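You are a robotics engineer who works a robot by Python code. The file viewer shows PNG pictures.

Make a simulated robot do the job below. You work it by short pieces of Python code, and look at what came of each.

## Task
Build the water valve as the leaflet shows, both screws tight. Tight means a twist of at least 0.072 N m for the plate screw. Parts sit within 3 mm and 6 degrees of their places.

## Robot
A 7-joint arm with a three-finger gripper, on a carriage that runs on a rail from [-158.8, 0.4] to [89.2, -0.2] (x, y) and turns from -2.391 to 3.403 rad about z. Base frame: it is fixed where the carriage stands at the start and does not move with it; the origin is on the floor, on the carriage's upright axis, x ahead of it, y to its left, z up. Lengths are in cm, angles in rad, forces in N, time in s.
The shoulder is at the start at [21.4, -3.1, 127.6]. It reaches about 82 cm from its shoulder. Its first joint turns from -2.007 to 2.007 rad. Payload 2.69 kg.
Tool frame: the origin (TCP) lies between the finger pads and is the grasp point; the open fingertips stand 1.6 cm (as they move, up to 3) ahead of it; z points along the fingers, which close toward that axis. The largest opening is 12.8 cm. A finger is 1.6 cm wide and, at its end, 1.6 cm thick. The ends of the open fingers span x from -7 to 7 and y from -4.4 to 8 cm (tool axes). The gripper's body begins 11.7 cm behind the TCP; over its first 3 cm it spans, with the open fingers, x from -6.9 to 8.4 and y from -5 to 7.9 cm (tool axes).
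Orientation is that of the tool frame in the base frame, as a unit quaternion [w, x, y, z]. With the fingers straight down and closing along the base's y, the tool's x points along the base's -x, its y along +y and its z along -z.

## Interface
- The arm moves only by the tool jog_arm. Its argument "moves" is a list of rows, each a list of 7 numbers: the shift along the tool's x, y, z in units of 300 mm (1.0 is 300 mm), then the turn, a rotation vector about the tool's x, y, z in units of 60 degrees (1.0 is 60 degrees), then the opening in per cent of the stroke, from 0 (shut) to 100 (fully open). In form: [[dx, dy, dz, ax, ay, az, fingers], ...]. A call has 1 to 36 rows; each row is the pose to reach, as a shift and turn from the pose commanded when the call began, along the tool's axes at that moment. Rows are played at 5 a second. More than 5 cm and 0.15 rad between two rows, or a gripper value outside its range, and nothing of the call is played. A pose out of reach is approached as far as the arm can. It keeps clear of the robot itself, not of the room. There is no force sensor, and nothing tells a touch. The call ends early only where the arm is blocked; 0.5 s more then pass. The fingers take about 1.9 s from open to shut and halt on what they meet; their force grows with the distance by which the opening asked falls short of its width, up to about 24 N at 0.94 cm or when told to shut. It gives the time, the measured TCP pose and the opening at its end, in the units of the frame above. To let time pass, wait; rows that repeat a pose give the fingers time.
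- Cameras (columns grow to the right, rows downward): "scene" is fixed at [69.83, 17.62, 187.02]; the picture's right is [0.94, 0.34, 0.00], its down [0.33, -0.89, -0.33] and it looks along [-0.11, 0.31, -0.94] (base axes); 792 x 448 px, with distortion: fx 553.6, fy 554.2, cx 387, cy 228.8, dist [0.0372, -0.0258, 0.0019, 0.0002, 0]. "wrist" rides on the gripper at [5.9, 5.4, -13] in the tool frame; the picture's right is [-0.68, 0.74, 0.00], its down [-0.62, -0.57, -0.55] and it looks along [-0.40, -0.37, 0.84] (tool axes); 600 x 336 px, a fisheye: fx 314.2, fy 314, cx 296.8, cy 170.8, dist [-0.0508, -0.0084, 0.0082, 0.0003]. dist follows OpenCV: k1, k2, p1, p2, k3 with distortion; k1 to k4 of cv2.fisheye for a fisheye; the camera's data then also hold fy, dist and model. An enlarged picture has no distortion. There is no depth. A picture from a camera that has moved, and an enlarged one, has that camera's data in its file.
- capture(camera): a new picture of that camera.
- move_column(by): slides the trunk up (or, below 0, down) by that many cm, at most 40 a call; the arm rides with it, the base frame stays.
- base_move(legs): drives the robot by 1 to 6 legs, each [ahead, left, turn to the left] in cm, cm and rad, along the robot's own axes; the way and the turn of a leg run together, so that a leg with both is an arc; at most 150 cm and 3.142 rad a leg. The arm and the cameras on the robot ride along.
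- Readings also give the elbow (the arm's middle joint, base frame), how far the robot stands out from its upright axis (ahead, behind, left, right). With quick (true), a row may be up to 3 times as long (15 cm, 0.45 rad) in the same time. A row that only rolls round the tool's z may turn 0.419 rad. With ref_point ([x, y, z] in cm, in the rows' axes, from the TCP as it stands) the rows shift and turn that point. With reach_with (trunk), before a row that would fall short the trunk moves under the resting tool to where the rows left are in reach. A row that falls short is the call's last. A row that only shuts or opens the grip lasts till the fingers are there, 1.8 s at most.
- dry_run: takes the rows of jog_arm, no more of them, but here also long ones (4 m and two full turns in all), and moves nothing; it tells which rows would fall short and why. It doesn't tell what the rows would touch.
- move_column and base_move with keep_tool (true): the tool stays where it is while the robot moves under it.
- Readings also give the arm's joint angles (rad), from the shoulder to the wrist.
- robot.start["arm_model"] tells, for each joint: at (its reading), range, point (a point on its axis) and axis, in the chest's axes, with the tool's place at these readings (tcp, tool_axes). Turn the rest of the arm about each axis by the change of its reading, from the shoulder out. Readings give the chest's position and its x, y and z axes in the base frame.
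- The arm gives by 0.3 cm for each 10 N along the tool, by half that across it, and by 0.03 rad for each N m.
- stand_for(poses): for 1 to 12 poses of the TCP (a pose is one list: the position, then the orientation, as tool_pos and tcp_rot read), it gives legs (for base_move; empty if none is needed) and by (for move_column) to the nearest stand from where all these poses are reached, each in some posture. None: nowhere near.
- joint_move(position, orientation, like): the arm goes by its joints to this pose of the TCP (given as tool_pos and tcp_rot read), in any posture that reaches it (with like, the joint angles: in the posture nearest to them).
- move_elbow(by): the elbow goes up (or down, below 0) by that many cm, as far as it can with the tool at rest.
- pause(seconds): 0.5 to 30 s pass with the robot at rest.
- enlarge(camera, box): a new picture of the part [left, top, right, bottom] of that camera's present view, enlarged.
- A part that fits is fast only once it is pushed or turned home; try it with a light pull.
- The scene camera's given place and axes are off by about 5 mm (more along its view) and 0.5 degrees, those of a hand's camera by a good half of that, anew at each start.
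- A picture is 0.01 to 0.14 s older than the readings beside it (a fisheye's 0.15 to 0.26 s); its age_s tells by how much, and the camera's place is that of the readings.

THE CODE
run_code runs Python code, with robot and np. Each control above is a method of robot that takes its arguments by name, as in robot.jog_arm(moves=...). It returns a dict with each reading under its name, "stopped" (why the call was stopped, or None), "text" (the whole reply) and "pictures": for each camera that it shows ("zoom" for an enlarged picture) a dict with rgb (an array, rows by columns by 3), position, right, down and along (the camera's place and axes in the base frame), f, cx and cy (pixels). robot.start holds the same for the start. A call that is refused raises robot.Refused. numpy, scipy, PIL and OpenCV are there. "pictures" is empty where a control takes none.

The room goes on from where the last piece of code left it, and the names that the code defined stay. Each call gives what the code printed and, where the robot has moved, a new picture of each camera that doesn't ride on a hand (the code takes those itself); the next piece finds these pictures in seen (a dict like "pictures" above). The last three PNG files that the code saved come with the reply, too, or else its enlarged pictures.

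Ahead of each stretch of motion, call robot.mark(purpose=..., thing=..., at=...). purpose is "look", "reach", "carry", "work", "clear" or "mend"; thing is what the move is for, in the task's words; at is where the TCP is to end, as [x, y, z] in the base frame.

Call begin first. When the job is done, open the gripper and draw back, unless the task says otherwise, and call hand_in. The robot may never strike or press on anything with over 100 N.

Request:
begin()

```text
The code runs in /workdir/runs/start0.
t: 0.0
tool_pos: [56.68, 12.11, 120.99]
tcp_rot: [0.0, 0.0, 1.0, -0.001]
gripper_width: 12.81
joint angles: [0.195, -0.604, 0.44, 1.499, -0.407, 1.422, 0.002]
elbow: [35.34, 2.78, 153.98]
trunk travel left (down, up): [-91.3, 7.7]
robot x, y, heading: [0.15, -0.24, -0.004]
stands out: [110.2, 179.8, 23.8, 21.8]
chest position: [0.05, 0.0, 129.69]
chest axes: [[1.0, 0.0, 0.0], [0.0, 1.0, 0.0], [0.0, 0.0, 1.0]]
at 0 s; pictures: scene
```

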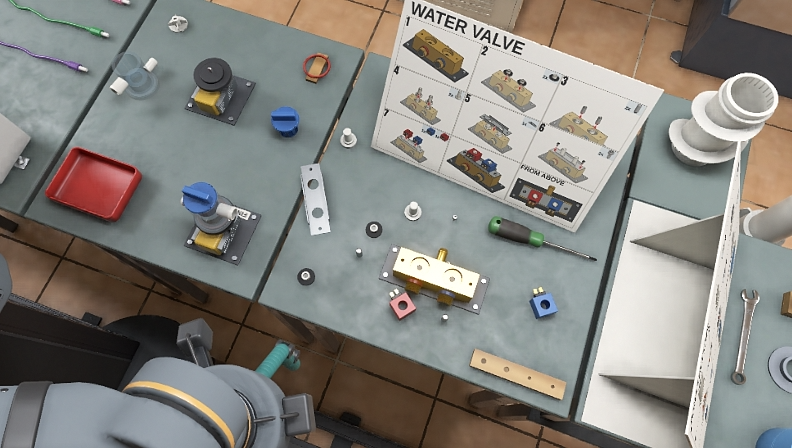

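```python
from PIL import Image
import json
print(robot.start.keys())
print(robot.start['arm_model'])
print(robot.start['text'])
def save(p,name):
    Image.fromarray(p['rgb']).save(name)
r=robot.enlarge(camera='scene',box=[370,0,670,235]); print(r['text']); z=r['pictures']['zoom']; save(z,'leaf.png'); print({k:v for k,v in z.items() if k!='rgb'}, z['rgb'].shape)
r=robot.enlarge(camera='scene',box=[280,110,620,400]); z=r['pictures']['zoom']; save(z,'parts.png')
r=robot.capture(camera='wrist'); save(r['pictures']['wrist'],'w.png'); print({k:v for k,v in r['pictures']['wrist'].items() if k!='rgb'})
```

```text
dict_keys(['stopped', 'text', 't', 'tool_pos', 'tcp_rot', 'gripper_width', 'joint angles', 'elbow', 'trunk travel left (down, up)', 'robot x, y, heading', 'stands out', 'chest position', 'chest axes', 'pictures', 'arm_model'])
{'at': [0.19635, -0.60371, 0.44017, 1.49959, -0.40631, 1.42262, 0.00087], 'range': [[-1.95477, 1.95477], [-2.35619, 2.35619], [-0.31416, 2.70526], [0.03491, 2.56563], [-2.86234, 2.86234], [-2.86234, 2.86234], [-3.00197, 3.00197]], 'point': [[6.0, 0.0, -10.0], [21.4, -3.06, -2.0], [21.4, -3.06, 0.0], [35.55, 3.05, 24.49], [43.1, 6.3, 25.07], [56.68, 12.16, 19.36], [56.68, 12.17, 12.36]], 'axis': [[0.0, 0.0, -1.0], [0.0, 0.0, -1.0], [-0.3962, 0.9181, 0.0], [-0.3962, 0.9181, 0.0], [0.8564, 0.3696, -0.3606], [-0.0002, 0.8662, -0.4996], [0.0, 0.0006, -1.0]], 'slides': [False, False, False, False, False, False, False], 'tcp': [56.68, 12.18, -8.64], 'tool_axes': [[-1.0, 0.0008, 0.0], [0.0008, 1.0, 0.0006], [0.0, 0.0006, -1.0]]}
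t: 0.0
tool_pos: [56.68, 12.11, 120.99]
tcp_rot: [0.0, 0.0, 1.0, -0.001]
gripper_width: 12.81
joint angles: [0.195, -0.604, 0.44, 1.499, -0.407, 1.422, 0.002]
elbow: [35.34, 2.78, 153.98]
trunk travel left (down, up): [-91.3, 7.7]
robot x, y, heading: [0.15, -0.24, -0.004]
stands out: [110.2, 179.8, 23.8, 21.8]
chest position: [0.05, 0.0, 129.69]
chest axes: [[1.0, 0.0, 0.0], [0.0, 1.0, 0.0], [0.0, 0.0, 1.0]]
1.91 times; it has an f, cx and cy of its own
{'position': array([ 69.83,  17.62, 187.02]), 'right': array([0.9388, 0.3445, 0.    ]), 'down': array([ 0.3251, -0.8858, -0.331 ]), 'along': array([-0.1141,  0.3108, -0.9436]), 'f': 1057.7, 'cx': 144.0, 'cy': 435.2, 'age_s': 0.031} (447, 792, 3)
{'position': array([ 50.86,  17.74, 133.92]), 'right': array([6.783e-01, 7.348e-01, 7.000e-04]), 'down': array([ 0.6141, -0.5674,  0.5485]), 'along': array([ 0.4035, -0.3716, -0.8361]), 'f': 314.2, 'cx': 296.8, 'cy': 170.8, 'fy': 314.0, 'dist': array([-0.0508, -0.0084,  0.0082,  0.0003]), 'model': 'fisheye', 'age_s': 0.178}
at 0 s; pictures: leaf.png, parts.png, w.png
```

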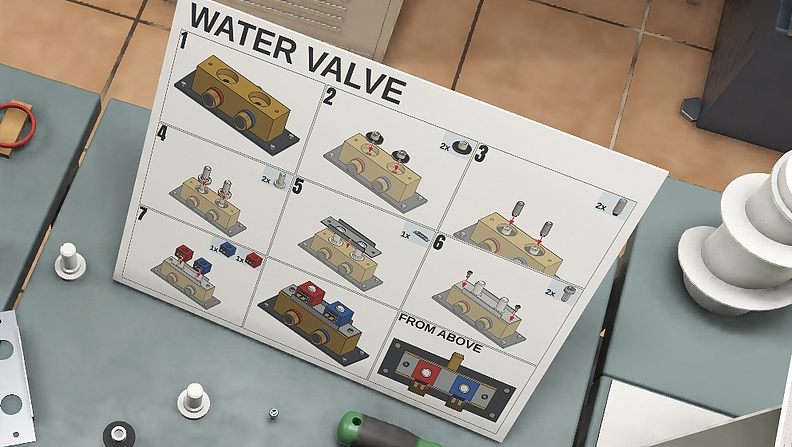

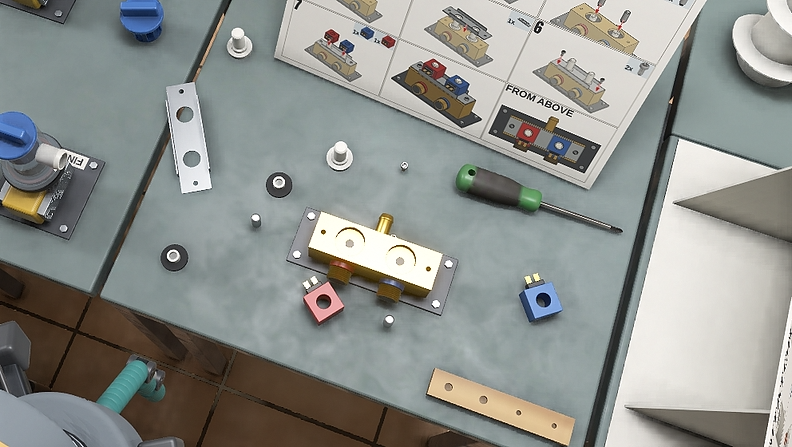

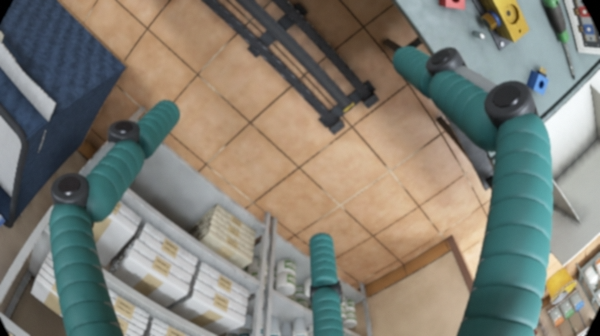

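```python
def zoom(box,name=None,cam='scene'):
    r=robot.enlarge(camera=cam,box=box); z=r['pictures']['zoom']
    if name: save(z,name)
    return z
zoom([395,10,530,86],'a.png'); zoom([465,40,600,130],'b.png'); zoom([530,70,665,146],'c.png')
```

```text
at 0 s; pictures: a.png, b.png, c.png
```

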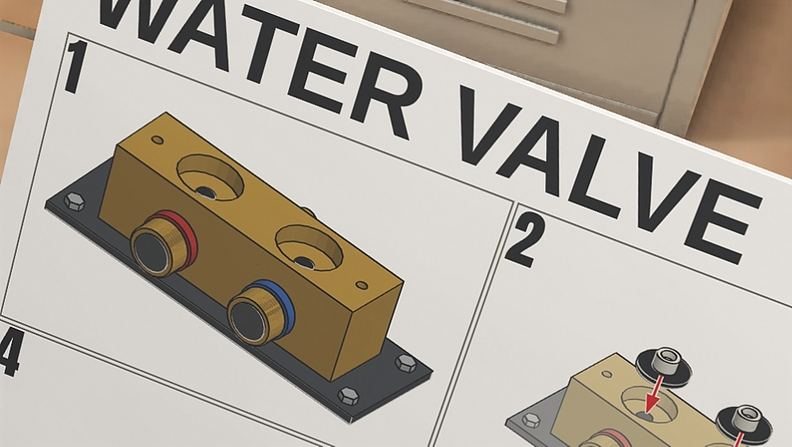

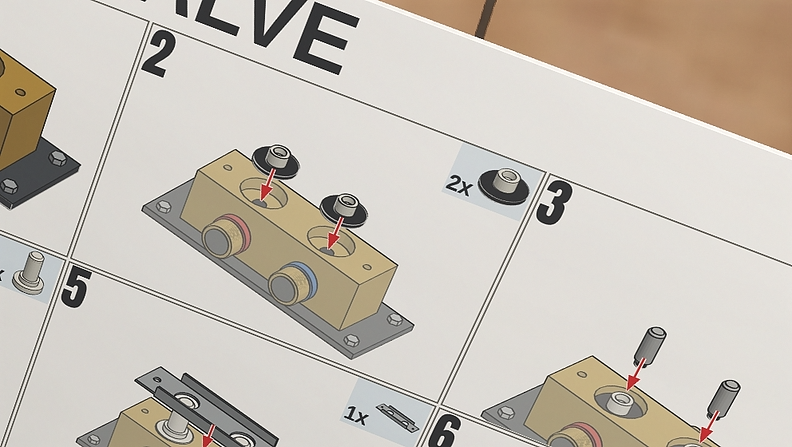

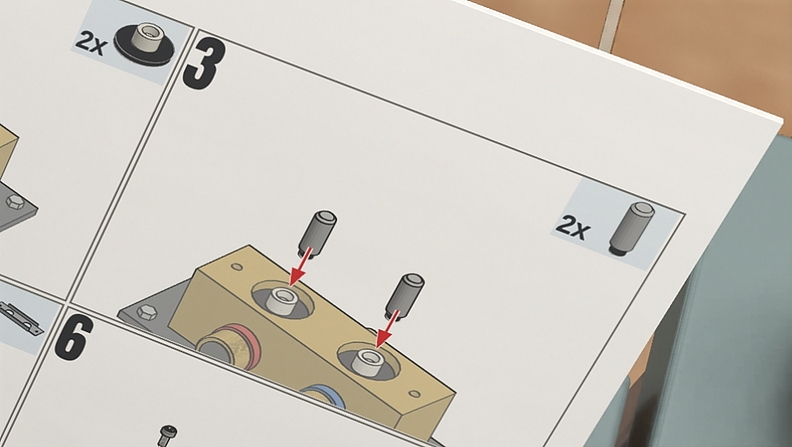

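```python
zoom([380,60,515,136],'a.png'); zoom([440,95,575,171],'b.png'); zoom([515,115,650,191],'c.png')
```

```text
at 0 s; pictures: a.png, b.png, c.png
```

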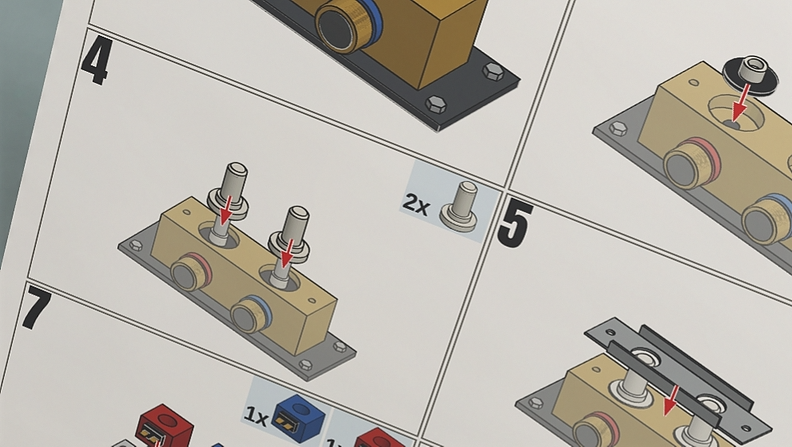

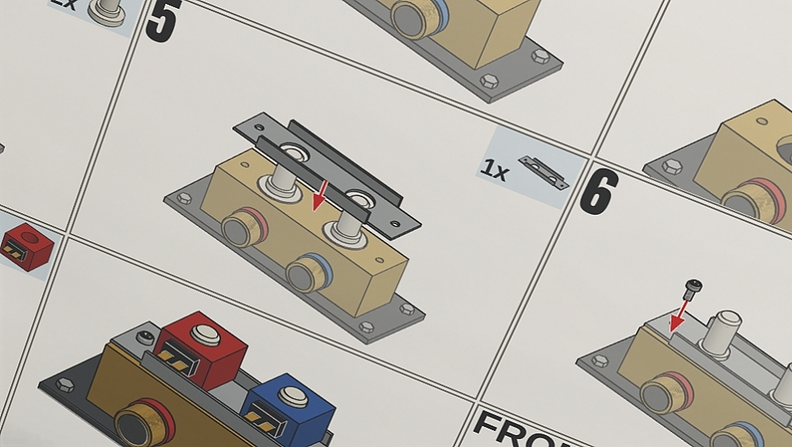

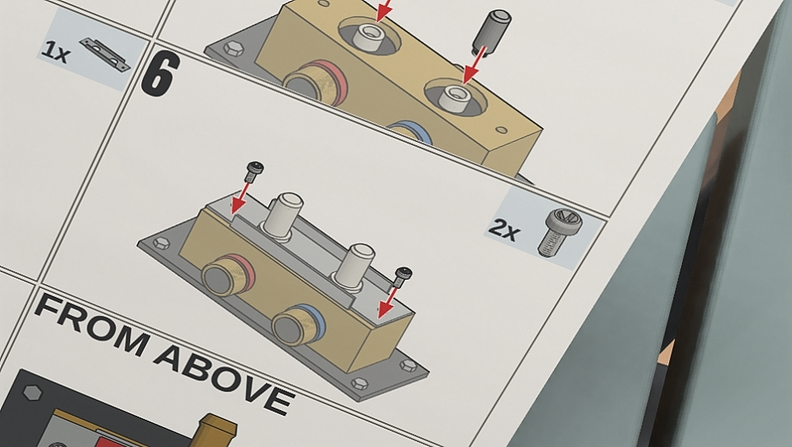

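```python
zoom([370,105,505,181],'a.png'); zoom([425,135,560,211],'b.png'); zoom([485,155,620,231],'c.png')
```

```text
at 0 s; pictures: a.png, b.png, c.png
```

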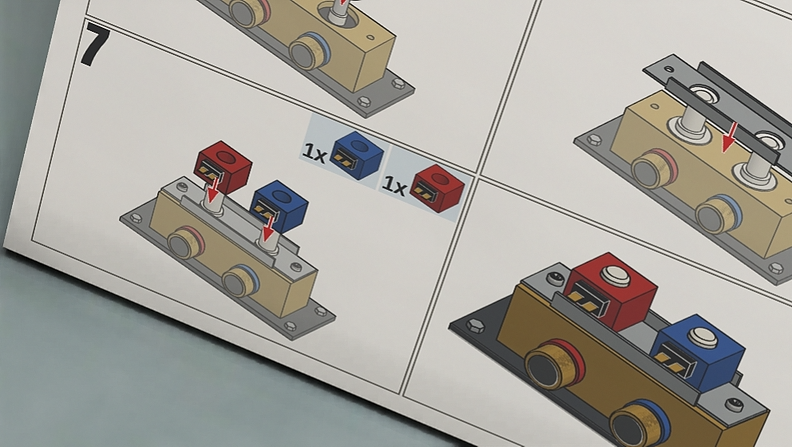

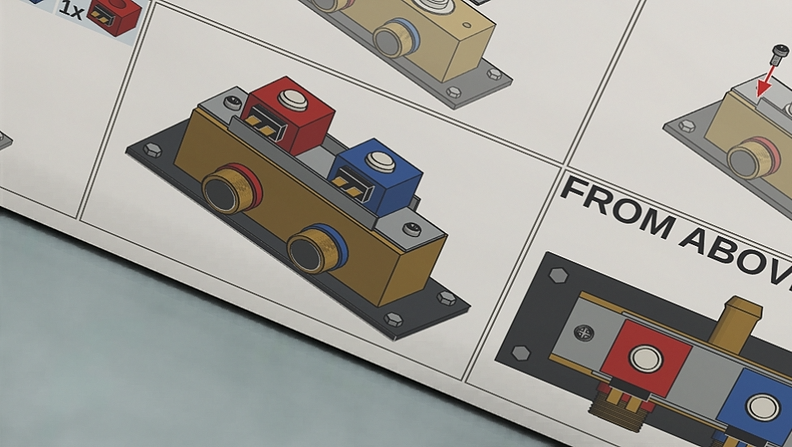

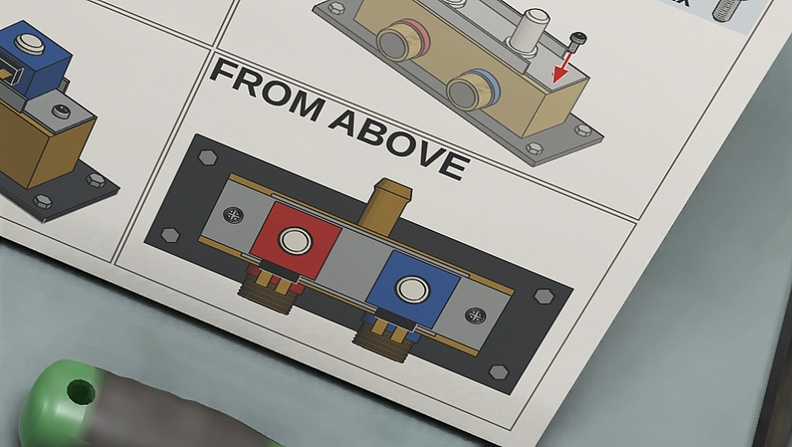

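```python
Z={}
Z['body']=zoom([370,235,502,310],'a.png'); Z['l']=zoom([285,210,417,292],'b.png'); Z['pl']=zoom([260,160,392,242],'c.png')
```

```text
at 0 s; pictures: a.png, b.png, c.png
```

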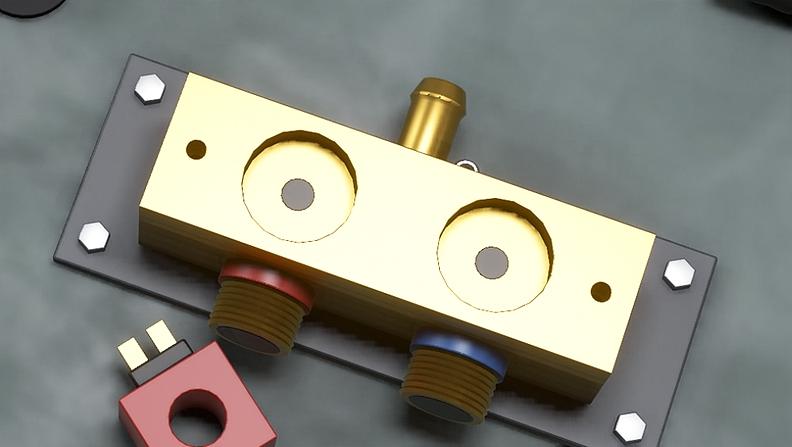

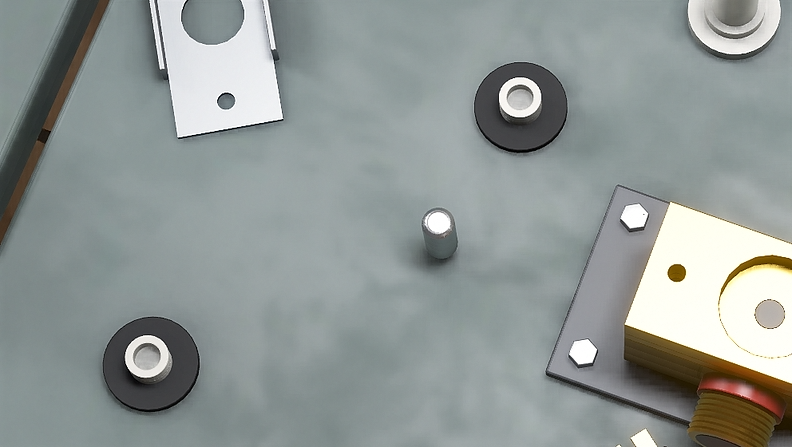

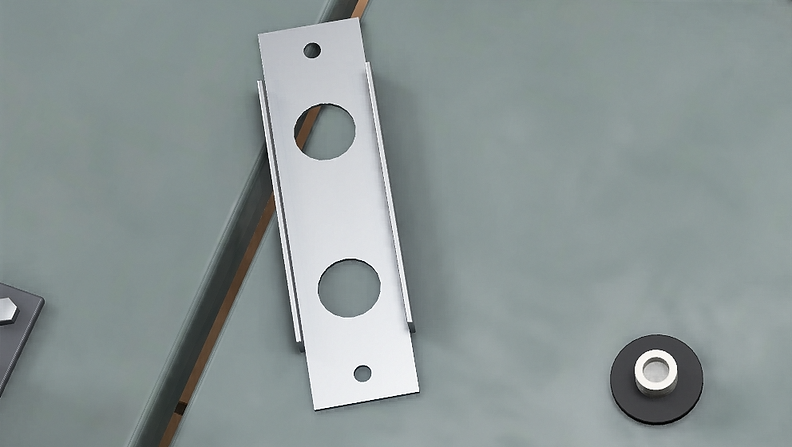

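```python
Z['m']=zoom([360,185,492,260],'a.png'); Z['sd']=zoom([478,200,610,275],'b.png'); Z['rack']=zoom([450,335,582,410],'c.png')
```

```text
at 0 s; pictures: a.png, b.png, c.png
```

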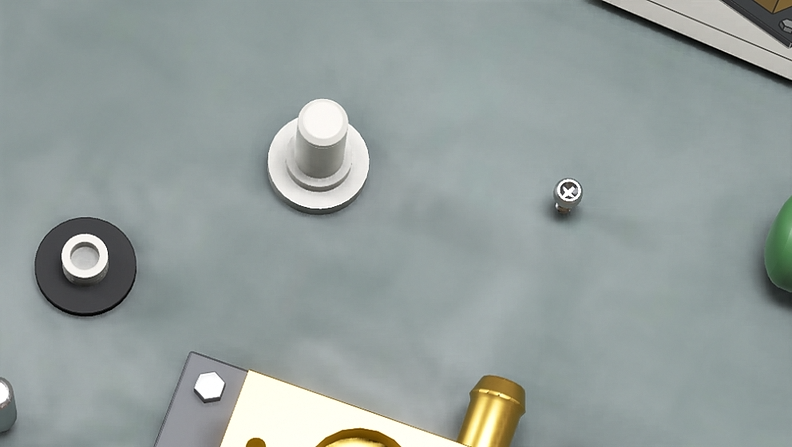

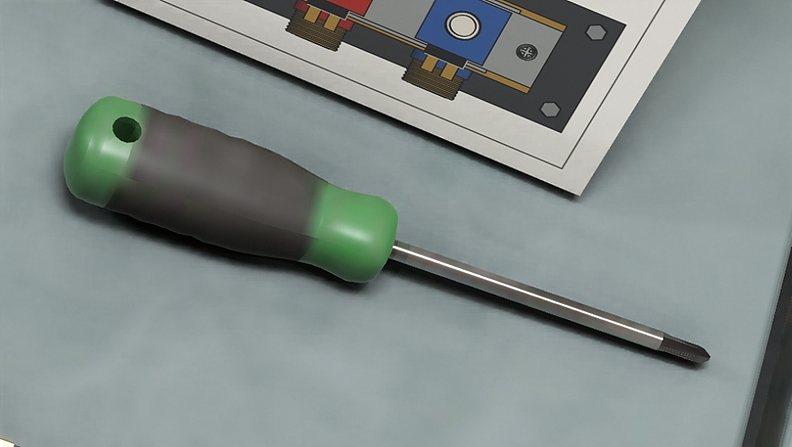

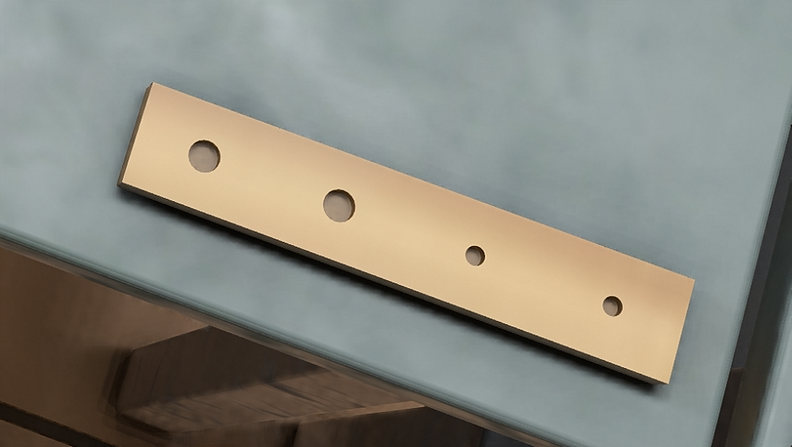

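```python
Z['red']=zoom([360,270,492,345],'a.png'); Z['blue']=zoom([478,265,610,340],'b.png'); Z['t2']=zoom([285,100,417,175],'c.png')
```

```text
at 0 s; pictures: a.png, b.png, c.png
```

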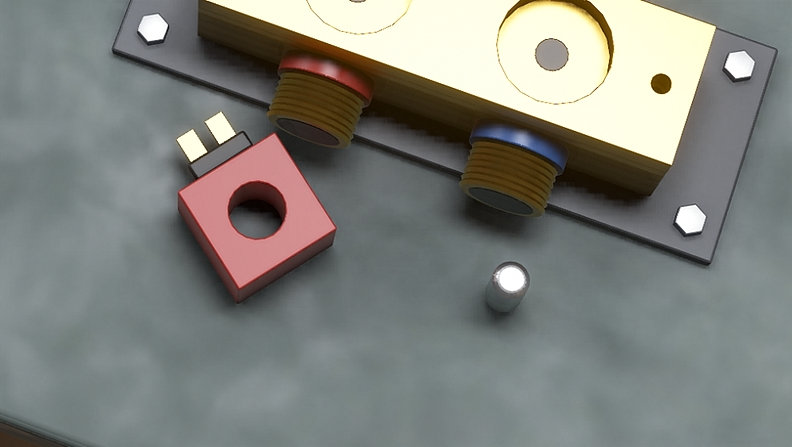

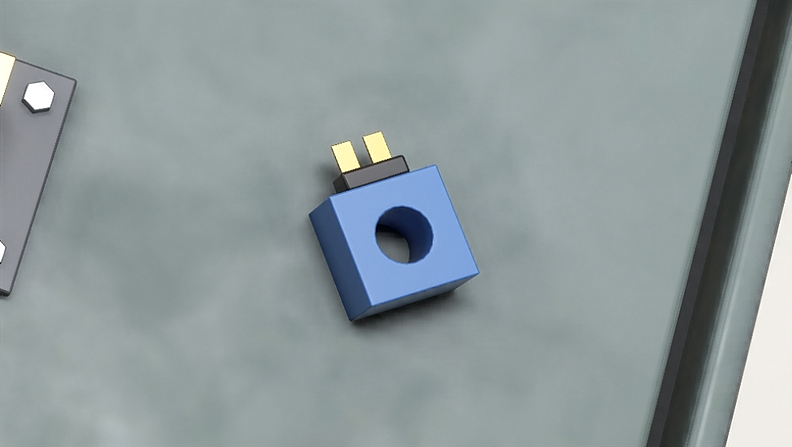

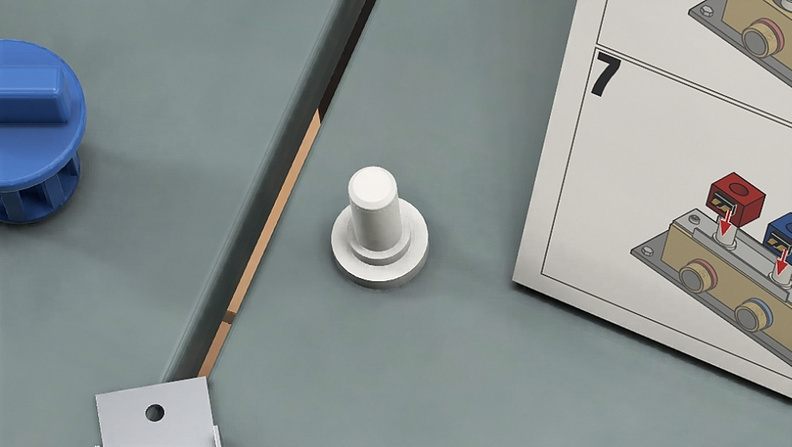

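```python
import cv2
W0={}
W0['a']=zoom([430,0,550,68],'a.png','wrist'); W0['b']=zoom([490,45,600,107],'b.png','wrist'); W0['c']=zoom([500,0,600,56],'c.png','wrist')
for k,z in W0.items(): print({k:v for k,v in z.items() if k!='rgb'}, z['rgb'].shape)
for k,z in Z.items(): print(k,{k:v for k,v in z.items() if k!='rgb'}, z['rgb'].shape)
```

```text
{'position': array([ 50.86,  17.74, 133.92]), 'right': array([6.783e-01, 7.348e-01, 7.000e-04]), 'down': array([ 0.6141, -0.5674,  0.5485]), 'along': array([ 0.4035, -0.3716, -0.8361]), 'f': 673.8, 'cx': -322.9, 'cy': 735.9, 'age_s': 0.178} (600, 600, 3)
{'position': array([ 50.86,  17.74, 133.92]), 'right': array([6.783e-01, 7.348e-01, 7.000e-04]), 'down': array([ 0.6141, -0.5674,  0.5485]), 'along': array([ 0.4035, -0.3716, -0.8361]), 'f': 534.4, 'cx': -396.3, 'cy': 572.0, 'age_s': 0.178} (600, 600, 3)
{'position': array([ 50.86,  17.74, 133.92]), 'right': array([6.783e-01, 7.348e-01, 7.000e-04]), 'down': array([ 0.6141, -0.5674,  0.5485]), 'along': array([ 0.4035, -0.3716, -0.8361]), 'f': 359.2, 'cx': -170.4, 'cy': 770.1, 'age_s': 0.178} (600, 600, 3)
body {'position': array([ 69.83,  17.62, 187.02]), 'right': array([0.9388, 0.3445, 0.    ]), 'down': array([ 0.3251, -0.8858, -0.331 ]), 'along': array([-0.1141,  0.3108, -0.9436]), 'f': 3305.7, 'cx': 103.9, 'cy': -36.7, 'age_s': 0.031} (447, 792, 3)
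l {'position': array([ 69.83,  17.62, 187.02]), 'right': array([0.9388, 0.3445, 0.    ]), 'down': array([ 0.3251, -0.8858, -0.331 ]), 'along': array([-0.1141,  0.3108, -0.9436]), 'f': 3025.6, 'cx': 592.2, 'cy': 102.4, 'age_s': 0.031} (447, 792, 3)
pl {'position': array([ 69.83,  17.62, 187.02]), 'right': array([0.9388, 0.3445, 0.    ]), 'down': array([ 0.3251, -0.8858, -0.331 ]), 'along': array([-0.1141,  0.3108, -0.9436]), 'f': 3019.6, 'cx': 728.0, 'cy': 374.9, 'age_s': 0.031} (447, 792, 3)
m {'position': array([ 69.83,  17.62, 187.02]), 'right': array([0.9388, 0.3445, 0.    ]), 'down': array([ 0.3251, -0.8858, -0.331 ]), 'along': array([-0.1141,  0.3108, -0.9436]), 'f': 3302.1, 'cx': 163.6, 'cy': 261.1, 'age_s': 0.031} (447, 792, 3)
sd {'position': array([ 69.83,  17.62, 187.02]), 'right': array([0.9388, 0.3445, 0.    ]), 'down': array([ 0.3251, -0.8858, -0.331 ]), 'along': array([-0.1141,  0.3108, -0.9436]), 'f': 3309.3, 'cx': -538.5, 'cy': 172.0, 'age_s': 0.031} (447, 792, 3)
rack {'position': array([ 69.83,  17.62, 187.02]), 'right': array([0.9388, 0.3445, 0.    ]), 'down': array([ 0.3251, -0.8858, -0.331 ]), 'along': array([-0.1141,  0.3108, -0.9436]), 'f': 3316.6, 'cx': -372.2, 'cy': -630.9, 'age_s': 0.031} (447, 792, 3)
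red {'position': array([ 69.83,  17.62, 187.02]), 'right': array([0.9388, 0.3445, 0.    ]), 'down': array([ 0.3251, -0.8858, -0.331 ]), 'along': array([-0.1141,  0.3108, -0.9436]), 'f': 3312.9, 'cx': 163.1, 'cy': -245.6, 'age_s': 0.031} (447, 792, 3)
blue {'position': array([ 69.83,  17.62, 187.02]), 'right': array([0.9388, 0.3445, 0.    ]), 'down': array([ 0.3251, -0.8858, -0.331 ]), 'along': array([-0.1141,  0.3108, -0.9436]), 'f': 3305.7, 'cx': -536.8, 'cy': -213.9, 'age_s': 0.031} (447, 792, 3)
t2 {'position': array([ 69.83,  17.62, 187.02]), 'right': array([0.9388, 0.3445, 0.    ]), 'down': array([ 0.3251, -0.8858, -0.331 ]), 'along': array([-0.1141,  0.3108, -0.9436]), 'f': 3309.3, 'cx': 610.7, 'cy': 768.3, 'age_s': 0.031} (447, 792, 3)
at 0 s; pictures: a.png, b.png, c.png
```

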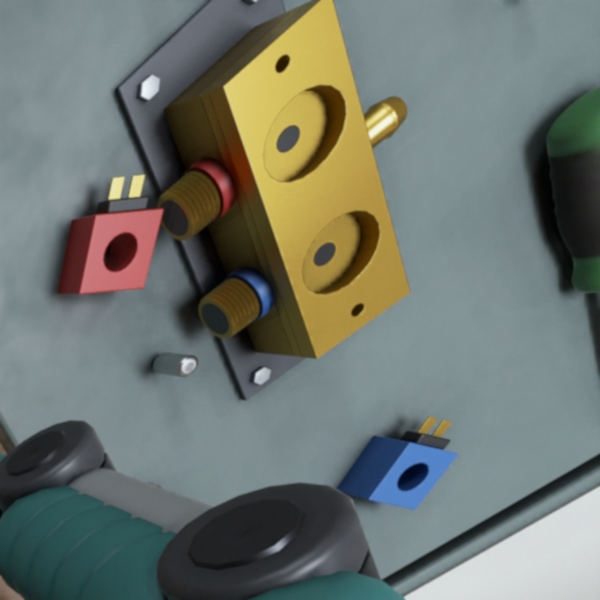

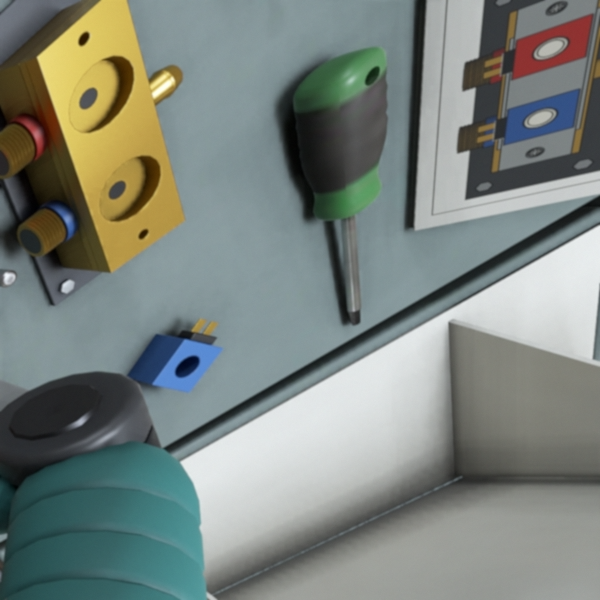

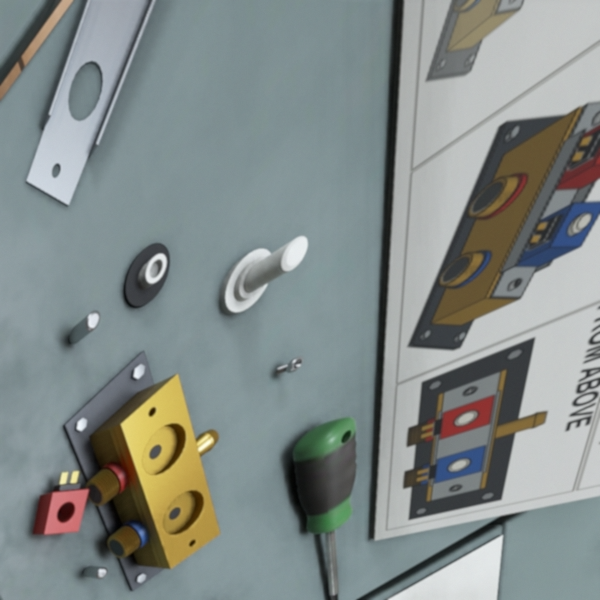

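```python
from scipy.spatial.transform import Rotation as Rot
from scipy.optimize import least_squares
np.set_printoptions(precision=3,suppress=True,linewidth=160)
def ray(z,u,v):
    d=np.array(z['along'])+np.array(z['right'])*(u-z['cx'])/z['f']+np.array(z['down'])*(v-z['cy'])/z['f']
    return np.array(z['position'],float), d/np.linalg.norm(d)
def tri(*rs):
    A=np.zeros((3,3));b=np.zeros(3)
    for o,d in rs:
        M=np.eye(3)-np.outer(d,d);A+=M;b+=M@o
    p=np.linalg.solve(A,b)
    return p,[round(float(np.linalg.norm(np.cross(p-o,d))),3) for o,d in rs]
def onz(z,u,v,h):
    o,d=ray(z,u,v); return o+d*(h-o[2])/d[2]
def proj(z,p):
    q=np.asarray(p,float)-z['position']; 
    w=q@z['along']
    return np.stack([z['cx']+z['f']*(q@z['right'])/w, z['cy']+z['f']*(q@z['down'])/w],-1)
for n,a,b in [('holeL',('body',196,149),('a',282.5,63.5)),('holeR',('body',601,291.5),('a',357.5,310)),
  ('seatL',('body',297.5,194),('a',288,138.5)),('seatR',('body',491.5,263),('a',324.5,253.5)),
  ('basecornerFL',('body',54,258),('a',117,90)),('boltFL',('body',94,237),('a',150,87)),
  ('topFL',('body',139.5,207),('a',224,87)),('topBR',('body',656,236),('a',410,290)),('topFR',('body',611,373),('a',317,357)),
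  ('red',('red',257,210),('a',121,251.5)),('blue',('blue',404,234.5),('a',413,476)),('pl2',('red',511,277),('a',188,365)),
  ('dia',('m',85,256),('c',156,268)),('tube',('m',322.5,121),('c',294,254)),('screw',('m',568.5,191),('c',295,365)),('pl1',('l',438,221),('c',93,320)),
  ('plhole',('pl',362.5,373.5),('c',56.5,170)),('plbig',('pl',349,288),('c',86,91)),('sdtip',('sd',710,357),('b',355,324))]:
    print(n,*tri(ray(Z[a[0]],*a[1:]),ray(W0[b[0]],*b[1:])))
```

```text
holeL [63.067 44.368 91.205] [0.259, 0.259]
holeR [75.801 44.166 91.59 ] [0.335, 0.335]
seatL [66.36  44.326 90.281] [0.281, 0.281]
seatR [72.516 44.232 90.449] [0.296, 0.296]
basecornerFL [59.73  40.878 86.139] [0.297, 0.297]
boltFL [60.693 41.852 86.709] [0.243, 0.243]
topFL [62.071 42.089 91.232] [0.242, 0.242]
topBR [76.812 46.465 91.426] [0.258, 0.258]
topFR [76.786 41.964 91.509] [0.311, 0.311]
red [65.73  37.097 88.808] [0.291, 0.291]
blue [89.481 45.834 89.242] [0.367, 0.367]
pl2 [73.494 37.631 89.269] [0.361, 0.361]
dia [55.454 49.735 87.044] [0.171, 0.171]
tube [61.41  55.469 90.202] [0.243, 0.243]
screw [69.426 56.817 87.695] [0.312, 0.312]
pl1 [54.627 44.113 88.466] [0.212, 0.212]
plhole [45.396 46.587 85.446] [0.106, 0.106]
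plbig [43.726 49.396 85.624] [0.09, 0.09]
sdtip [96.846 57.91  87.054] [0.396, 0.396]
at 0 s; pictures: none, as the robot has not moved
```

```python
S0=robot.start['pictures']['scene']
print({k:v for k,v in S0.items() if k!='rgb'})
def sray(u,v,S=S0):
    K=np.array([[553.6,0,387],[0,554.2,228.8],[0,0,1]]);D=np.array([0.0372,-0.0258,0.0019,0.0002,0])
    x,y=cv2.undistortPoints(np.array([[[u,v]]],float),K,D)[0,0]
    d=S['along']+x*S['right']+y*S['down']; return np.array(S['position']),d/np.linalg.norm(d)
def sonz(u,v,h):
    o,d=sray(u,v); return o+d*(h-o[2])/d[2]
for n,u,v,h in [('tFL',258,300,85.5),('tFR',572,420,85.5),('tBL',368,54,85.5),('leafBL',372,147,85.5),('leafBR',574,232,85.5),('diaB',306,276,86),('tube2',348,141,86),('plTop',310,166,85.7),('plBot',320,234,85.7),('butt',488,224,87),('whiteFL',583,425,86),('whiteBL',632,200,86),('blueknob',285,122,90),('valve2',200,197,97)]:
    print(n,sonz(u,v,h))
for h in [105,110,115,120]: print(h,'leafTR',sonz(662,90,h),'leafTL',sonz(408,0,h))
print('screw2',onz(Z['body'],467,172,87.7))
def quat(R):
    x,y,z,w=Rot.from_matrix(R).as_quat(); return [float(w),float(x),float(y),float(z)]
def Rq(q): return Rot.from_quat([q[1],q[2],q[3],q[0]]).as_matrix()
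R0=np.diag([-1.,1,-1])
def Rdown(psi_deg): return Rot.from_euler('z',psi_deg,degrees=True).as_matrix()@R0
P=[[46,36,88],[44,63,90],[69.4,56.8,88],[89.5,45.8,88],[82,58,88],[65.7,37,88],[69,44,100],[76,44,112]]
r=robot.stand_for(poses=[p+quat(Rdown(30)) for p in P]); print(r['text'])
```

```text
{'position': array([ 69.83,  17.62, 187.02]), 'right': array([0.939, 0.344, 0.   ]), 'down': array([ 0.325, -0.886, -0.331]), 'along': array([-0.114,  0.311, -0.944]), 'f': 553.6, 'cx': 387.0, 'cy': 228.8, 'fy': 554.2, 'dist': array([ 0.037, -0.026,  0.002,  0.   ,  0.   ]), 'model': 'radial', 'age_s': 0.031}
tFL [39.904 29.708 85.5  ]
tFR [99.421 29.369 85.5  ]
tBL [39.758 87.518 85.5  ]
leafBL [48.553 66.66  85.5  ]
leafBR [91.684 62.911 85.5  ]
diaB [46.579 36.869 86.   ]
tube2 [43.564 66.008 86.   ]
plTop [38.361 58.242 85.7  ]
plBot [45.79  45.537 85.7  ]
butt [75.585 58.16  87.   ]
whiteFL [101.212  29.184  86.   ]
whiteBL [100.563  73.056  86.   ]
blueknob [31.306 63.707 90.   ]
valve2 [26.14 41.54 97.  ]
105 leafTR [ 95.303  84.391 105.   ] leafTL [ 48.249  87.543 105.   ]
110 leafTR [ 93.75   80.321 110.   ] leafTL [ 49.564  83.281 110.   ]
115 leafTR [ 92.197  76.25  115.   ] leafTL [ 50.88   79.018 115.   ]
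120 leafTR [ 90.644  72.18  120.   ] leafTL [ 52.195  74.756 120.   ]
screw2 [70.813 47.763 87.7  ]
legs: [[45.0, -0.1, 0.0], [0.0, 0.0, 1.047]]
by: -10.0
at 0 s; pictures: scene
```

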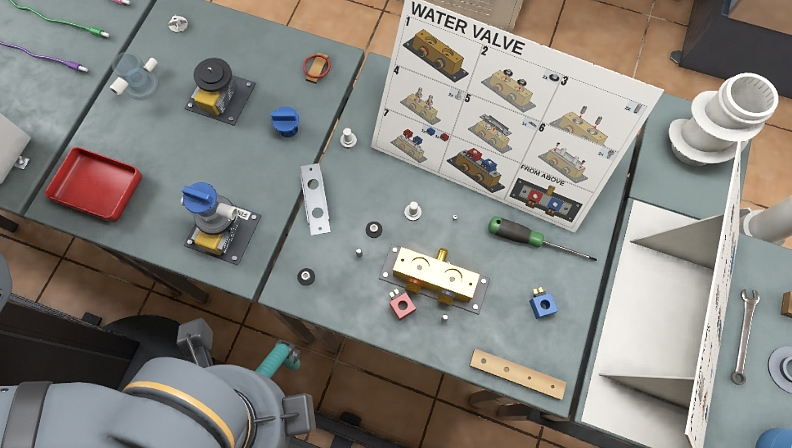

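```python
AM=robot.start['arm_model']
qat=np.array(AM['at']); qr=np.array(AM['range']); AP=np.array(AM['point']); AA=np.array(AM['axis']); AA/=np.linalg.norm(AA,axis=1)[:,None]
T0p=np.array(AM['tcp']); T0R=Rot.from_matrix(np.array(AM['tool_axes']).T).as_matrix()
def fk(q,chest=(0,0,129.69),head=0,pts=False):
    R=Rot.from_euler('z',head).as_matrix(); t=np.array(chest,float); L=[]
    for i in range(7):
        L.append(R@AP[i]+t)
        Ri=Rot.from_rotvec(AA[i]*(q[i]-qat[i])).as_matrix()
        t=t+R@(AP[i]-Ri@AP[i]); R=R@Ri
    if pts: return R@T0p+t,R@T0R,np.array(L)
    return R@T0p+t,R@T0R
def ik(p,R,q0,chest,head,w=0.02):
    def f(q):
        a,b=fk(q,chest,head)
        return np.r_[a-p,20*Rot.from_matrix(b@R.T).as_rotvec(),w*(q-q0)]
    s=least_squares(f,np.clip(q0,qr[:,0]+.02,qr[:,1]-.02),bounds=(qr[:,0]+.01,qr[:,1]-.01))
    return s.x,np.linalg.norm(s.fun[:6])
for bx,hd,cz in [(45,1.047,119.7),(52,1.2,122),(55,1.3,125),(55,0.8,122)]:
    print(bx,hd,cz)
    for p in P+[[40,52,88],[69,44,108]]:
        q,e=ik(np.array(p,float),Rdown(45),qat,(bx,0,cz),hd)
        a,b,L=fk(q,(bx,0,cz),hd,True)
        print('  ',p,q.round(2),round(e,2),'elbow',L[3].round(0),'sh',L[2].round(0))
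```

```text
45 1.047 119.7
   [46, 36, 88] [ 0.33 -1.45  0.7   2.44  0.49 -0.    0.89] 0.0 elbow [ 48.  33. 139.] sh [ 60.  15. 120.]
   [44, 63, 90] [-0.05 -0.72  1.01  1.34 -0.24  0.92  0.79] 0.0 elbow [ 49.  45. 132.] sh [ 55.  19. 120.]
   [69.4, 56.8, 88] [ 0.32 -0.62  0.98  1.53 -0.19  0.73  0.37] 0.0 elbow [ 66.  41. 133.] sh [ 60.  16. 120.]
   [89.5, 45.8, 88] [ 0.58 -0.41  1.01  1.47 -0.2   0.78 -0.1 ] 0.0 elbow [ 79.  33. 132.] sh [ 62.  12. 120.]
   [82, 58, 88] [ 0.32 -0.36  1.15  1.11 -0.27  1.03  0.03] 0.0 elbow [ 73.  40. 128.] sh [ 60.  16. 120.]
   [65.7, 37, 88] [ 0.78 -1.21  0.73  2.31 -0.03  0.12  0.66] 0.0 elbow [ 65.  31. 139.] sh [ 63.   9. 120.]
   [69, 44, 100] [ 0.45 -0.71  0.4   2.11 -0.19  0.73  0.33] 0.0 elbow [ 65.  28. 145.] sh [ 61.  14. 120.]
   [76, 44, 112] [ 0.47 -0.53  0.27  1.73 -0.38  1.35 -0.05] 0.0 elbow [ 66.  24. 146.] sh [ 61.  14. 120.]
   [40, 52, 88] [ 0.16 -1.17  0.9   1.74 -0.15  0.58  1.11] 0.0 elbow [ 47.  39. 135.] sh [ 58.  17. 120.]
   [69, 44, 108] [ 0.4  -0.64  0.22  1.99 -0.3   1.1   0.21] 0.0 elbow [ 63.  24. 147.] sh [ 61.  15. 120.]
52 1.2 122
   [46, 36, 88] [ 0.38 -1.53  0.81  2.33  0.58 -0.    0.99] 0.0 elbow [ 48.  34. 139.] sh [ 65.  17. 122.]
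   [44, 63, 90] [-0.03 -0.69  1.07  1.32 -0.23  0.87  0.9 ] 0.0 elbow [ 50.  46. 133.] sh [ 59.  20. 122.]
   [69.4, 56.8, 88] [ 0.4  -0.66  0.99  1.65 -0.15  0.58  0.53] 0.0 elbow [ 68.  43. 135.] sh [ 65.  17. 122.]
   [89.5, 45.8, 88] [ 0.68 -0.47  0.97  1.72 -0.13  0.53  0.06] 0.0 elbow [ 82.  35. 135.] sh [ 68.  13. 122.]
   [82, 58, 88] [ 0.43 -0.42  1.1   1.36 -0.21  0.8   0.2 ] 0.0 elbow [ 76.  42. 132.] sh [ 65.  17. 122.]
   [65.7, 37, 88] [ 0.93 -1.43  0.81  2.3  -0.01  0.03  0.91] 0.0 elbow [ 66.  33. 139.] sh [ 69.  10. 122.]
   [69, 44, 100] [ 0.47 -0.74  0.4   2.27 -0.14  0.55  0.54] 0.0 elbow [ 67.  30. 147.] sh [ 66.  16. 122.]
   [76, 44, 112] [ 0.5  -0.54  0.18  1.97 -0.32  1.17  0.13] 0.0 elbow [ 69.  24. 150.] sh [ 66.  16. 122.]
   [40, 52, 88] [ 0.17 -1.13  0.98  1.68 -0.14  0.56  1.24] 0.0 elbow [ 48.  40. 135.] sh [ 62.  19. 122.]
   [69, 44, 108] [ 0.4  -0.63  0.17  2.17 -0.25  0.93  0.4 ] 0.0 elbow [ 66.  25. 150.] sh [ 65.  17. 122.]
55 1.3 125
   [46, 36, 88] [ 0.5  -1.62  0.93  2.21  0.61 -0.    1.02] 0.0 elbow [ 49.  34. 139.] sh [ 68.  17. 125.]
   [44, 63, 90] [ 0.01 -0.66  1.15  1.29 -0.21  0.82  0.95] 0.0 elbow [ 51.  47. 134.] sh [ 61.  21. 125.]
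   [69.4, 56.8, 88] [ 0.45 -0.66  1.06  1.67 -0.12  0.47  0.6 ] 0.0 elbow [ 69.  44. 136.] sh [ 67.  18. 125.]
   [89.5, 45.8, 88] [ 0.75 -0.46  1.03  1.78 -0.1   0.38  0.14] 0.0 elbow [ 84.  37. 137.] sh [ 70.  14. 125.]
   [82, 58, 88] [ 0.49 -0.42  1.15  1.41 -0.17  0.67  0.27] 0.0 elbow [ 77.  43. 134.] sh [ 67.  17. 125.]
   [65.7, 37, 88] [ 1.04 -1.53  0.93  2.24  0.01 -0.04  1.01] 0.0 elbow [ 66.  34. 139.] sh [ 72.  10. 125.]
   [69, 44, 100] [ 0.54 -0.77  0.48  2.33 -0.1   0.39  0.65] 0.0 elbow [ 69.  33. 149.] sh [ 68.  17. 125.]
   [76, 44, 112] [ 0.54 -0.52  0.18  2.1  -0.27  1.    0.23] 0.0 elbow [ 70.  25. 153.] sh [ 68.  17. 125.]
   [40, 52, 88] [ 0.19 -1.1   1.07  1.63 -0.13  0.5   1.29] 0.0 elbow [ 48.  42. 136.] sh [ 64.  20. 125.]
   [69, 44, 108] [ 0.43 -0.62  0.21  2.28 -0.2   0.76  0.5 ] 0.0 elbow [ 68.  27. 152.] sh [ 67.  18. 125.]
55 0.8 122
   [46, 36, 88] [ 0.35 -1.95  0.93  1.84 -0.11  0.43  1.51] 0.0 elbow [ 55.  28. 136.] sh [ 73.  11. 122.]
   [44, 63, 90] [-0.45 -0.75  1.17  1.08 -0.28  1.04  0.94] 0.0 elbow [ 52.  45. 130.] sh [ 64.  19. 122.]
   [69.4, 56.8, 88] [ 0.09 -0.91  1.04  1.52 -0.17  0.68  0.65] 0.0 elbow [ 70.  41. 134.] sh [ 71.  14. 122.]
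   [89.5, 45.8, 88] [ 0.43 -0.78  0.97  1.72 -0.13  0.53  0.24] 0.0 elbow [ 84.  34. 135.] sh [ 74.  10. 122.]
   [82, 58, 88] [ 0.12 -0.65  1.11  1.33 -0.21  0.82  0.33] 0.0 elbow [ 78.  41. 132.] sh [ 71.  14. 122.]
   [65.7, 37, 88] [ 0.33 -1.39  0.81  2.33  0.33 -0.    0.74] 0.0 elbow [ 67.  34. 139.] sh [ 73.  11. 122.]
   [69, 44, 100] [ 0.24 -1.12  0.47  2.11 -0.17  0.64  0.73] 0.0 elbow [ 71.  29. 146.] sh [ 72.  13. 122.]
   [76, 44, 112] [ 0.18 -0.81  0.2   1.93 -0.32  1.18  0.33] 0.0 elbow [ 73.  23. 149.] sh [ 72.  13. 122.]
   [40, 52, 88] [-0.21 -1.24  1.09  1.4  -0.2   0.76  1.26] 0.0 elbow [ 51.  39. 132.] sh [ 68.  18. 122.]
   [69, 44, 108] [ 0.11 -0.96  0.24  2.07 -0.26  0.97  0.6 ] 0.0 elbow [ 71.  24. 149.] sh [ 71.  14. 122.]
at 0 s; pictures: none, as the robot has not moved
```

```python
P=[[46.5,37,88],[43.6,66,90],[69.4,56.8,88],[89.5,45.8,88],[82,58,88],[65.7,37,88],[69,44,93],[76,44,108],[63,44,108],[42,52,88]]
for bx,hd,cz in [(42,0.9,112),(44,0.75,113),(45,0.9,110),(46,0.6,112)]:
    print(bx,hd,cz)
    for p in P:
        q,e=ik(np.array(p,float),Rdown(45),qat,(bx,0,cz),hd)
        a,b,L=fk(q,(bx,0,cz),hd,True)
        print('  ',p,q.round(2),round(e,2),'elbow',L[3].round(0),'sh',L[2].round(0))
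```

```text
42 0.9 112
   [46.5, 37, 88] [ 0.41 -1.57  0.46  2.28 -0.12  0.46  1.15] 0.0 elbow [ 52.  26. 136.] sh [ 60.  12. 112.]
   [43.6, 66, 90] [-0.26 -0.59  0.95  1.11 -0.35  1.27  0.61] 0.0 elbow [ 48.  44. 126.] sh [ 52.  19. 112.]
   [69.4, 56.8, 88] [ 0.2  -0.6   0.84  1.45 -0.27  1.    0.25] 0.0 elbow [ 64.  38. 129.] sh [ 58.  15. 112.]
   [89.5, 45.8, 88] [ 0.45 -0.4   0.89  1.33 -0.29  1.08 -0.22] 0.0 elbow [ 76.  30. 127.] sh [ 60.  12. 112.]
   [82, 58, 88] [ 0.17 -0.32  1.06  0.95 -0.37  1.33 -0.11] 0.0 elbow [ 71.  38. 123.] sh [ 57.  15. 112.]
   [65.7, 37, 88] [ 0.51 -0.97  0.44  2.34 -0.11  0.42  0.47] 0.0 elbow [ 63.  26. 137.] sh [ 60.  11. 112.]
   [69, 44, 93] [ 0.38 -0.75  0.43  2.01 -0.21  0.81  0.28] 0.0 elbow [ 64.  27. 137.] sh [ 59.  12. 112.]
   [76, 44, 108] [ 0.36 -0.53  0.31  1.51 -0.47  1.58 -0.18] 0.0 elbow [ 65.  23. 138.] sh [ 59.  13. 112.]
   [63, 44, 108] [ 0.22 -0.71  0.11  1.79 -0.43  1.48  0.19] 0.0 elbow [ 59.  21. 140.] sh [ 58.  15. 112.]
   [42, 52, 88] [ 0.05 -1.1   0.69  1.78 -0.2   0.78  0.96] 0.0 elbow [ 48.  36. 132.] sh [ 56.  16. 112.]
44 0.75 113
   [46.5, 37, 88] [ 0.35 -1.72  0.56  2.14 -0.13  0.51  1.2 ] 0.0 elbow [ 53.  26. 136.] sh [ 63.  10. 113.]
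   [43.6, 66, 90] [-0.44 -0.61  1.01  1.03 -0.36  1.3   0.64] 0.0 elbow [ 49.  44. 125.] sh [ 54.  19. 113.]
   [69.4, 56.8, 88] [ 0.08 -0.7   0.86  1.44 -0.26  0.98  0.32] 0.0 elbow [ 65.  38. 129.] sh [ 61.  14. 113.]
   [89.5, 45.8, 88] [ 0.34 -0.51  0.88  1.4  -0.27  1.01 -0.13] 0.0 elbow [ 77.  30. 129.] sh [ 63.  10. 113.]
   [82, 58, 88] [ 0.05 -0.41  1.05  1.02 -0.35  1.26 -0.02] 0.0 elbow [ 72.  38. 124.] sh [ 60.  14. 113.]
   [65.7, 37, 88] [ 0.45 -1.18  0.5   2.28 -0.11  0.42  0.6 ] 0.0 elbow [ 65.  26. 137.] sh [ 63.   9. 113.]
   [69, 44, 93] [ 0.28 -0.9   0.47  2.   -0.2   0.78  0.38] 0.0 elbow [ 66.  27. 137.] sh [ 62.  11. 113.]
   [76, 44, 108] [ 0.23 -0.64  0.29  1.57 -0.44  1.51 -0.07] 0.0 elbow [ 67.  23. 139.] sh [ 62.  12. 113.]
   [63, 44, 108] [ 0.08 -0.83  0.13  1.8  -0.41  1.43  0.3 ] 0.0 elbow [ 61.  21. 141.] sh [ 61.  14. 113.]
   [42, 52, 88] [-0.07 -1.19  0.76  1.67 -0.22  0.83  1.01] 0.0 elbow [ 50.  36. 131.] sh [ 59.  16. 113.]
45 0.9 110
   [46.5, 37, 88] [ 0.32 -1.57  0.4   2.26 -0.14  0.55  1.22] 0.0 elbow [ 54.  25. 135.] sh [ 62.  13. 110.]
   [43.6, 66, 90] [-0.32 -0.57  0.93  1.07 -0.38  1.35  0.63] 0.0 elbow [ 49.  44. 124.] sh [ 54.  19. 110.]
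   [69.4, 56.8, 88] [ 0.18 -0.64  0.77  1.5  -0.27  1.02  0.3 ] 0.0 elbow [ 65.  37. 128.] sh [ 60.  15. 110.]
   [89.5, 45.8, 88] [ 0.45 -0.46  0.79  1.45 -0.28  1.06 -0.16] 0.0 elbow [ 77.  30. 128.] sh [ 63.  12. 110.]
   [82, 58, 88] [ 0.17 -0.38  0.97  1.08 -0.36  1.29 -0.04] 0.0 elbow [ 72.  38. 123.] sh [ 60.  15. 110.]
   [65.7, 37, 88] [ 0.43 -0.98  0.34  2.39 -0.12  0.48  0.55] 0.0 elbow [ 64.  25. 136.] sh [ 63.  12. 110.]
   [69, 44, 93] [ 0.33 -0.78  0.35  2.04 -0.23  0.87  0.33] 0.0 elbow [ 65.  26. 136.] sh [ 62.  13. 110.]
   [76, 44, 108] [ 0.32 -0.56  0.24  1.52 -0.49  1.65 -0.14] 0.0 elbow [ 66.  23. 137.] sh [ 62.  13. 110.]
   [63, 44, 108] [ 0.16 -0.74  0.07  1.76 -0.46  1.57  0.23] 0.0 elbow [ 61.  21. 138.] sh [ 60.  15. 110.]
   [42, 52, 88] [-0.01 -1.09  0.65  1.75 -0.23  0.87  1.  ] 0.0 elbow [ 50.  35. 131.] sh [ 58.  17. 110.]
46 0.6 112
   [46.5, 37, 88] [ 0.21 -1.78  0.57  2.03 -0.16  0.62  1.23] 0.0 elbow [ 55.  25. 134.] sh [ 65.   9. 112.]
   [43.6, 66, 90] [-0.64 -0.59  1.03  0.93 -0.4   1.39  0.64] 0.0 elbow [ 49.  44. 124.] sh [ 56.  18. 112.]
   [69.4, 56.8, 88] [-0.06 -0.78  0.86  1.4  -0.28  1.03  0.37] 0.0 elbow [ 67.  37. 128.] sh [ 63.  13. 112.]
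   [89.5, 45.8, 88] [ 0.22 -0.62  0.84  1.44 -0.27  1.01 -0.06] 0.0 elbow [ 79.  29. 128.] sh [ 66.   9. 112.]
   [82, 58, 88] [-0.09 -0.48  1.02  1.05 -0.35  1.26  0.03] 0.0 elbow [ 73.  38. 124.] sh [ 63.  13. 112.]
   [65.7, 37, 88] [ 0.34 -1.32  0.49  2.22 -0.13  0.5   0.67] 0.0 elbow [ 66.  24. 136.] sh [ 66.   7. 112.]
   [69, 44, 93] [ 0.16 -1.01  0.46  1.95 -0.22  0.84  0.45] 0.0 elbow [ 67.  26. 136.] sh [ 65.  10. 112.]
   [76, 44, 108] [ 0.09 -0.72  0.28  1.55 -0.46  1.56 -0.01] 0.0 elbow [ 68.  22. 139.] sh [ 65.  11. 112.]
   [63, 44, 108] [-0.06 -0.92  0.15  1.74 -0.43  1.49  0.36] 0.0 elbow [ 63.  21. 140.] sh [ 63.  13. 112.]
   [42, 52, 88] [-0.22 -1.24  0.79  1.55 -0.25  0.93  1.03] 0.0 elbow [ 51.  35. 130.] sh [ 62.  15. 112.]
at 0 s; pictures: none, as the robot has not moved
```

```python
VIEWS=[]
def wv(tag,boxes=()):
    r=robot.capture(camera='wrist'); p=r['pictures']['wrist']
    v={'tag':tag,'full':p,'tp':np.array(r['tool_pos']),'tq':np.array(r['tcp_rot']),'gw':r['gripper_width'],'z':[]}
    for b in boxes: v['z'].append(robot.enlarge(camera='wrist',box=b)['pictures']['zoom'])
    VIEWS.append(v); return v
r=robot.capture(camera='wrist'); print(r['text'], r.keys())
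robot.mark(purpose='reach',thing='diaphragm (stand at the bench)',at=[73.8,49,121])
r=robot.base_move(legs=[[43,0,0],[0,0,0.8]]); print(r['text'])
r=robot.capture(camera='wrist'); save(r['pictures']['wrist'],'w.png')
```

```text
taken dict_keys(['stopped', 'text', 'taken', 'pictures'])
t: 4.6
tool_pos: [73.78, 49.11, 121.03]
tcp_rot: [0.001, -0.388, 0.922, -0.002]
gripper_width: 12.81
joint angles: [0.194, -0.604, 0.44, 1.499, -0.41, 1.424, 0.003]
elbow: [65.61, 27.64, 153.92]
trunk travel left (down, up): [-91.3, 7.7]
robot x, y, heading: [42.96, -0.07, 0.795]
stands out: [64.7, 164.0, 168.3, 56.7]
chest position: [42.88, -0.11, 129.59]
chest axes: [[0.6984, 0.7157, 0.0002], [-0.7157, 0.6984, -0.0004], [-0.0004, 0.0001, 1.0]]
at 5 s; pictures: scene, w.png
```

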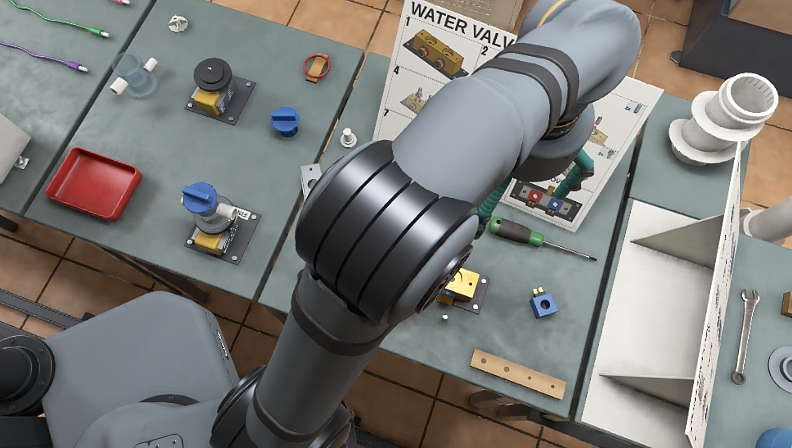

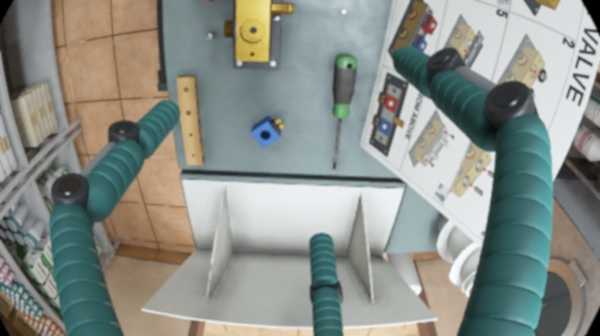

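```python
LAST=r
W1={}
W1['a']=zoom([205,0,305,70],'a.png','wrist'); W1['b']=zoom([255,0,355,40],'b.png','wrist'); W1['c']=zoom([170,40,370,180],'c.png','wrist')
for k,z in W1.items(): print({k:v for k,v in z.items() if k!='rgb'}, z['rgb'].shape)
```

```text
{'position': array([ 65.62,  48.69, 134.02]), 'right': array([-0.054,  0.999, -0.003]), 'down': array([0.834, 0.047, 0.55 ]), 'along': array([ 0.55 ,  0.027, -0.835]), 'f': 1600.7, 'cx': 552.6, 'cy': 1082.5, 'age_s': 0.167} (600, 600, 3)
{'position': array([ 65.62,  48.69, 134.02]), 'right': array([-0.054,  0.999, -0.003]), 'down': array([0.834, 0.047, 0.55 ]), 'along': array([ 0.55 ,  0.027, -0.835]), 'f': 1639.8, 'cx': 249.6, 'cy': 1180.8, 'age_s': 0.167} (600, 600, 3)
{'position': array([ 65.62,  48.69, 134.02]), 'right': array([-0.054,  0.999, -0.003]), 'down': array([0.834, 0.047, 0.55 ]), 'along': array([ 0.55 ,  0.027, -0.835]), 'f': 830.0, 'cx': 387.3, 'cy': 486.7, 'age_s': 0.167} (600, 600, 3)
at 5 s; pictures: a.png, b.png, c.png
```

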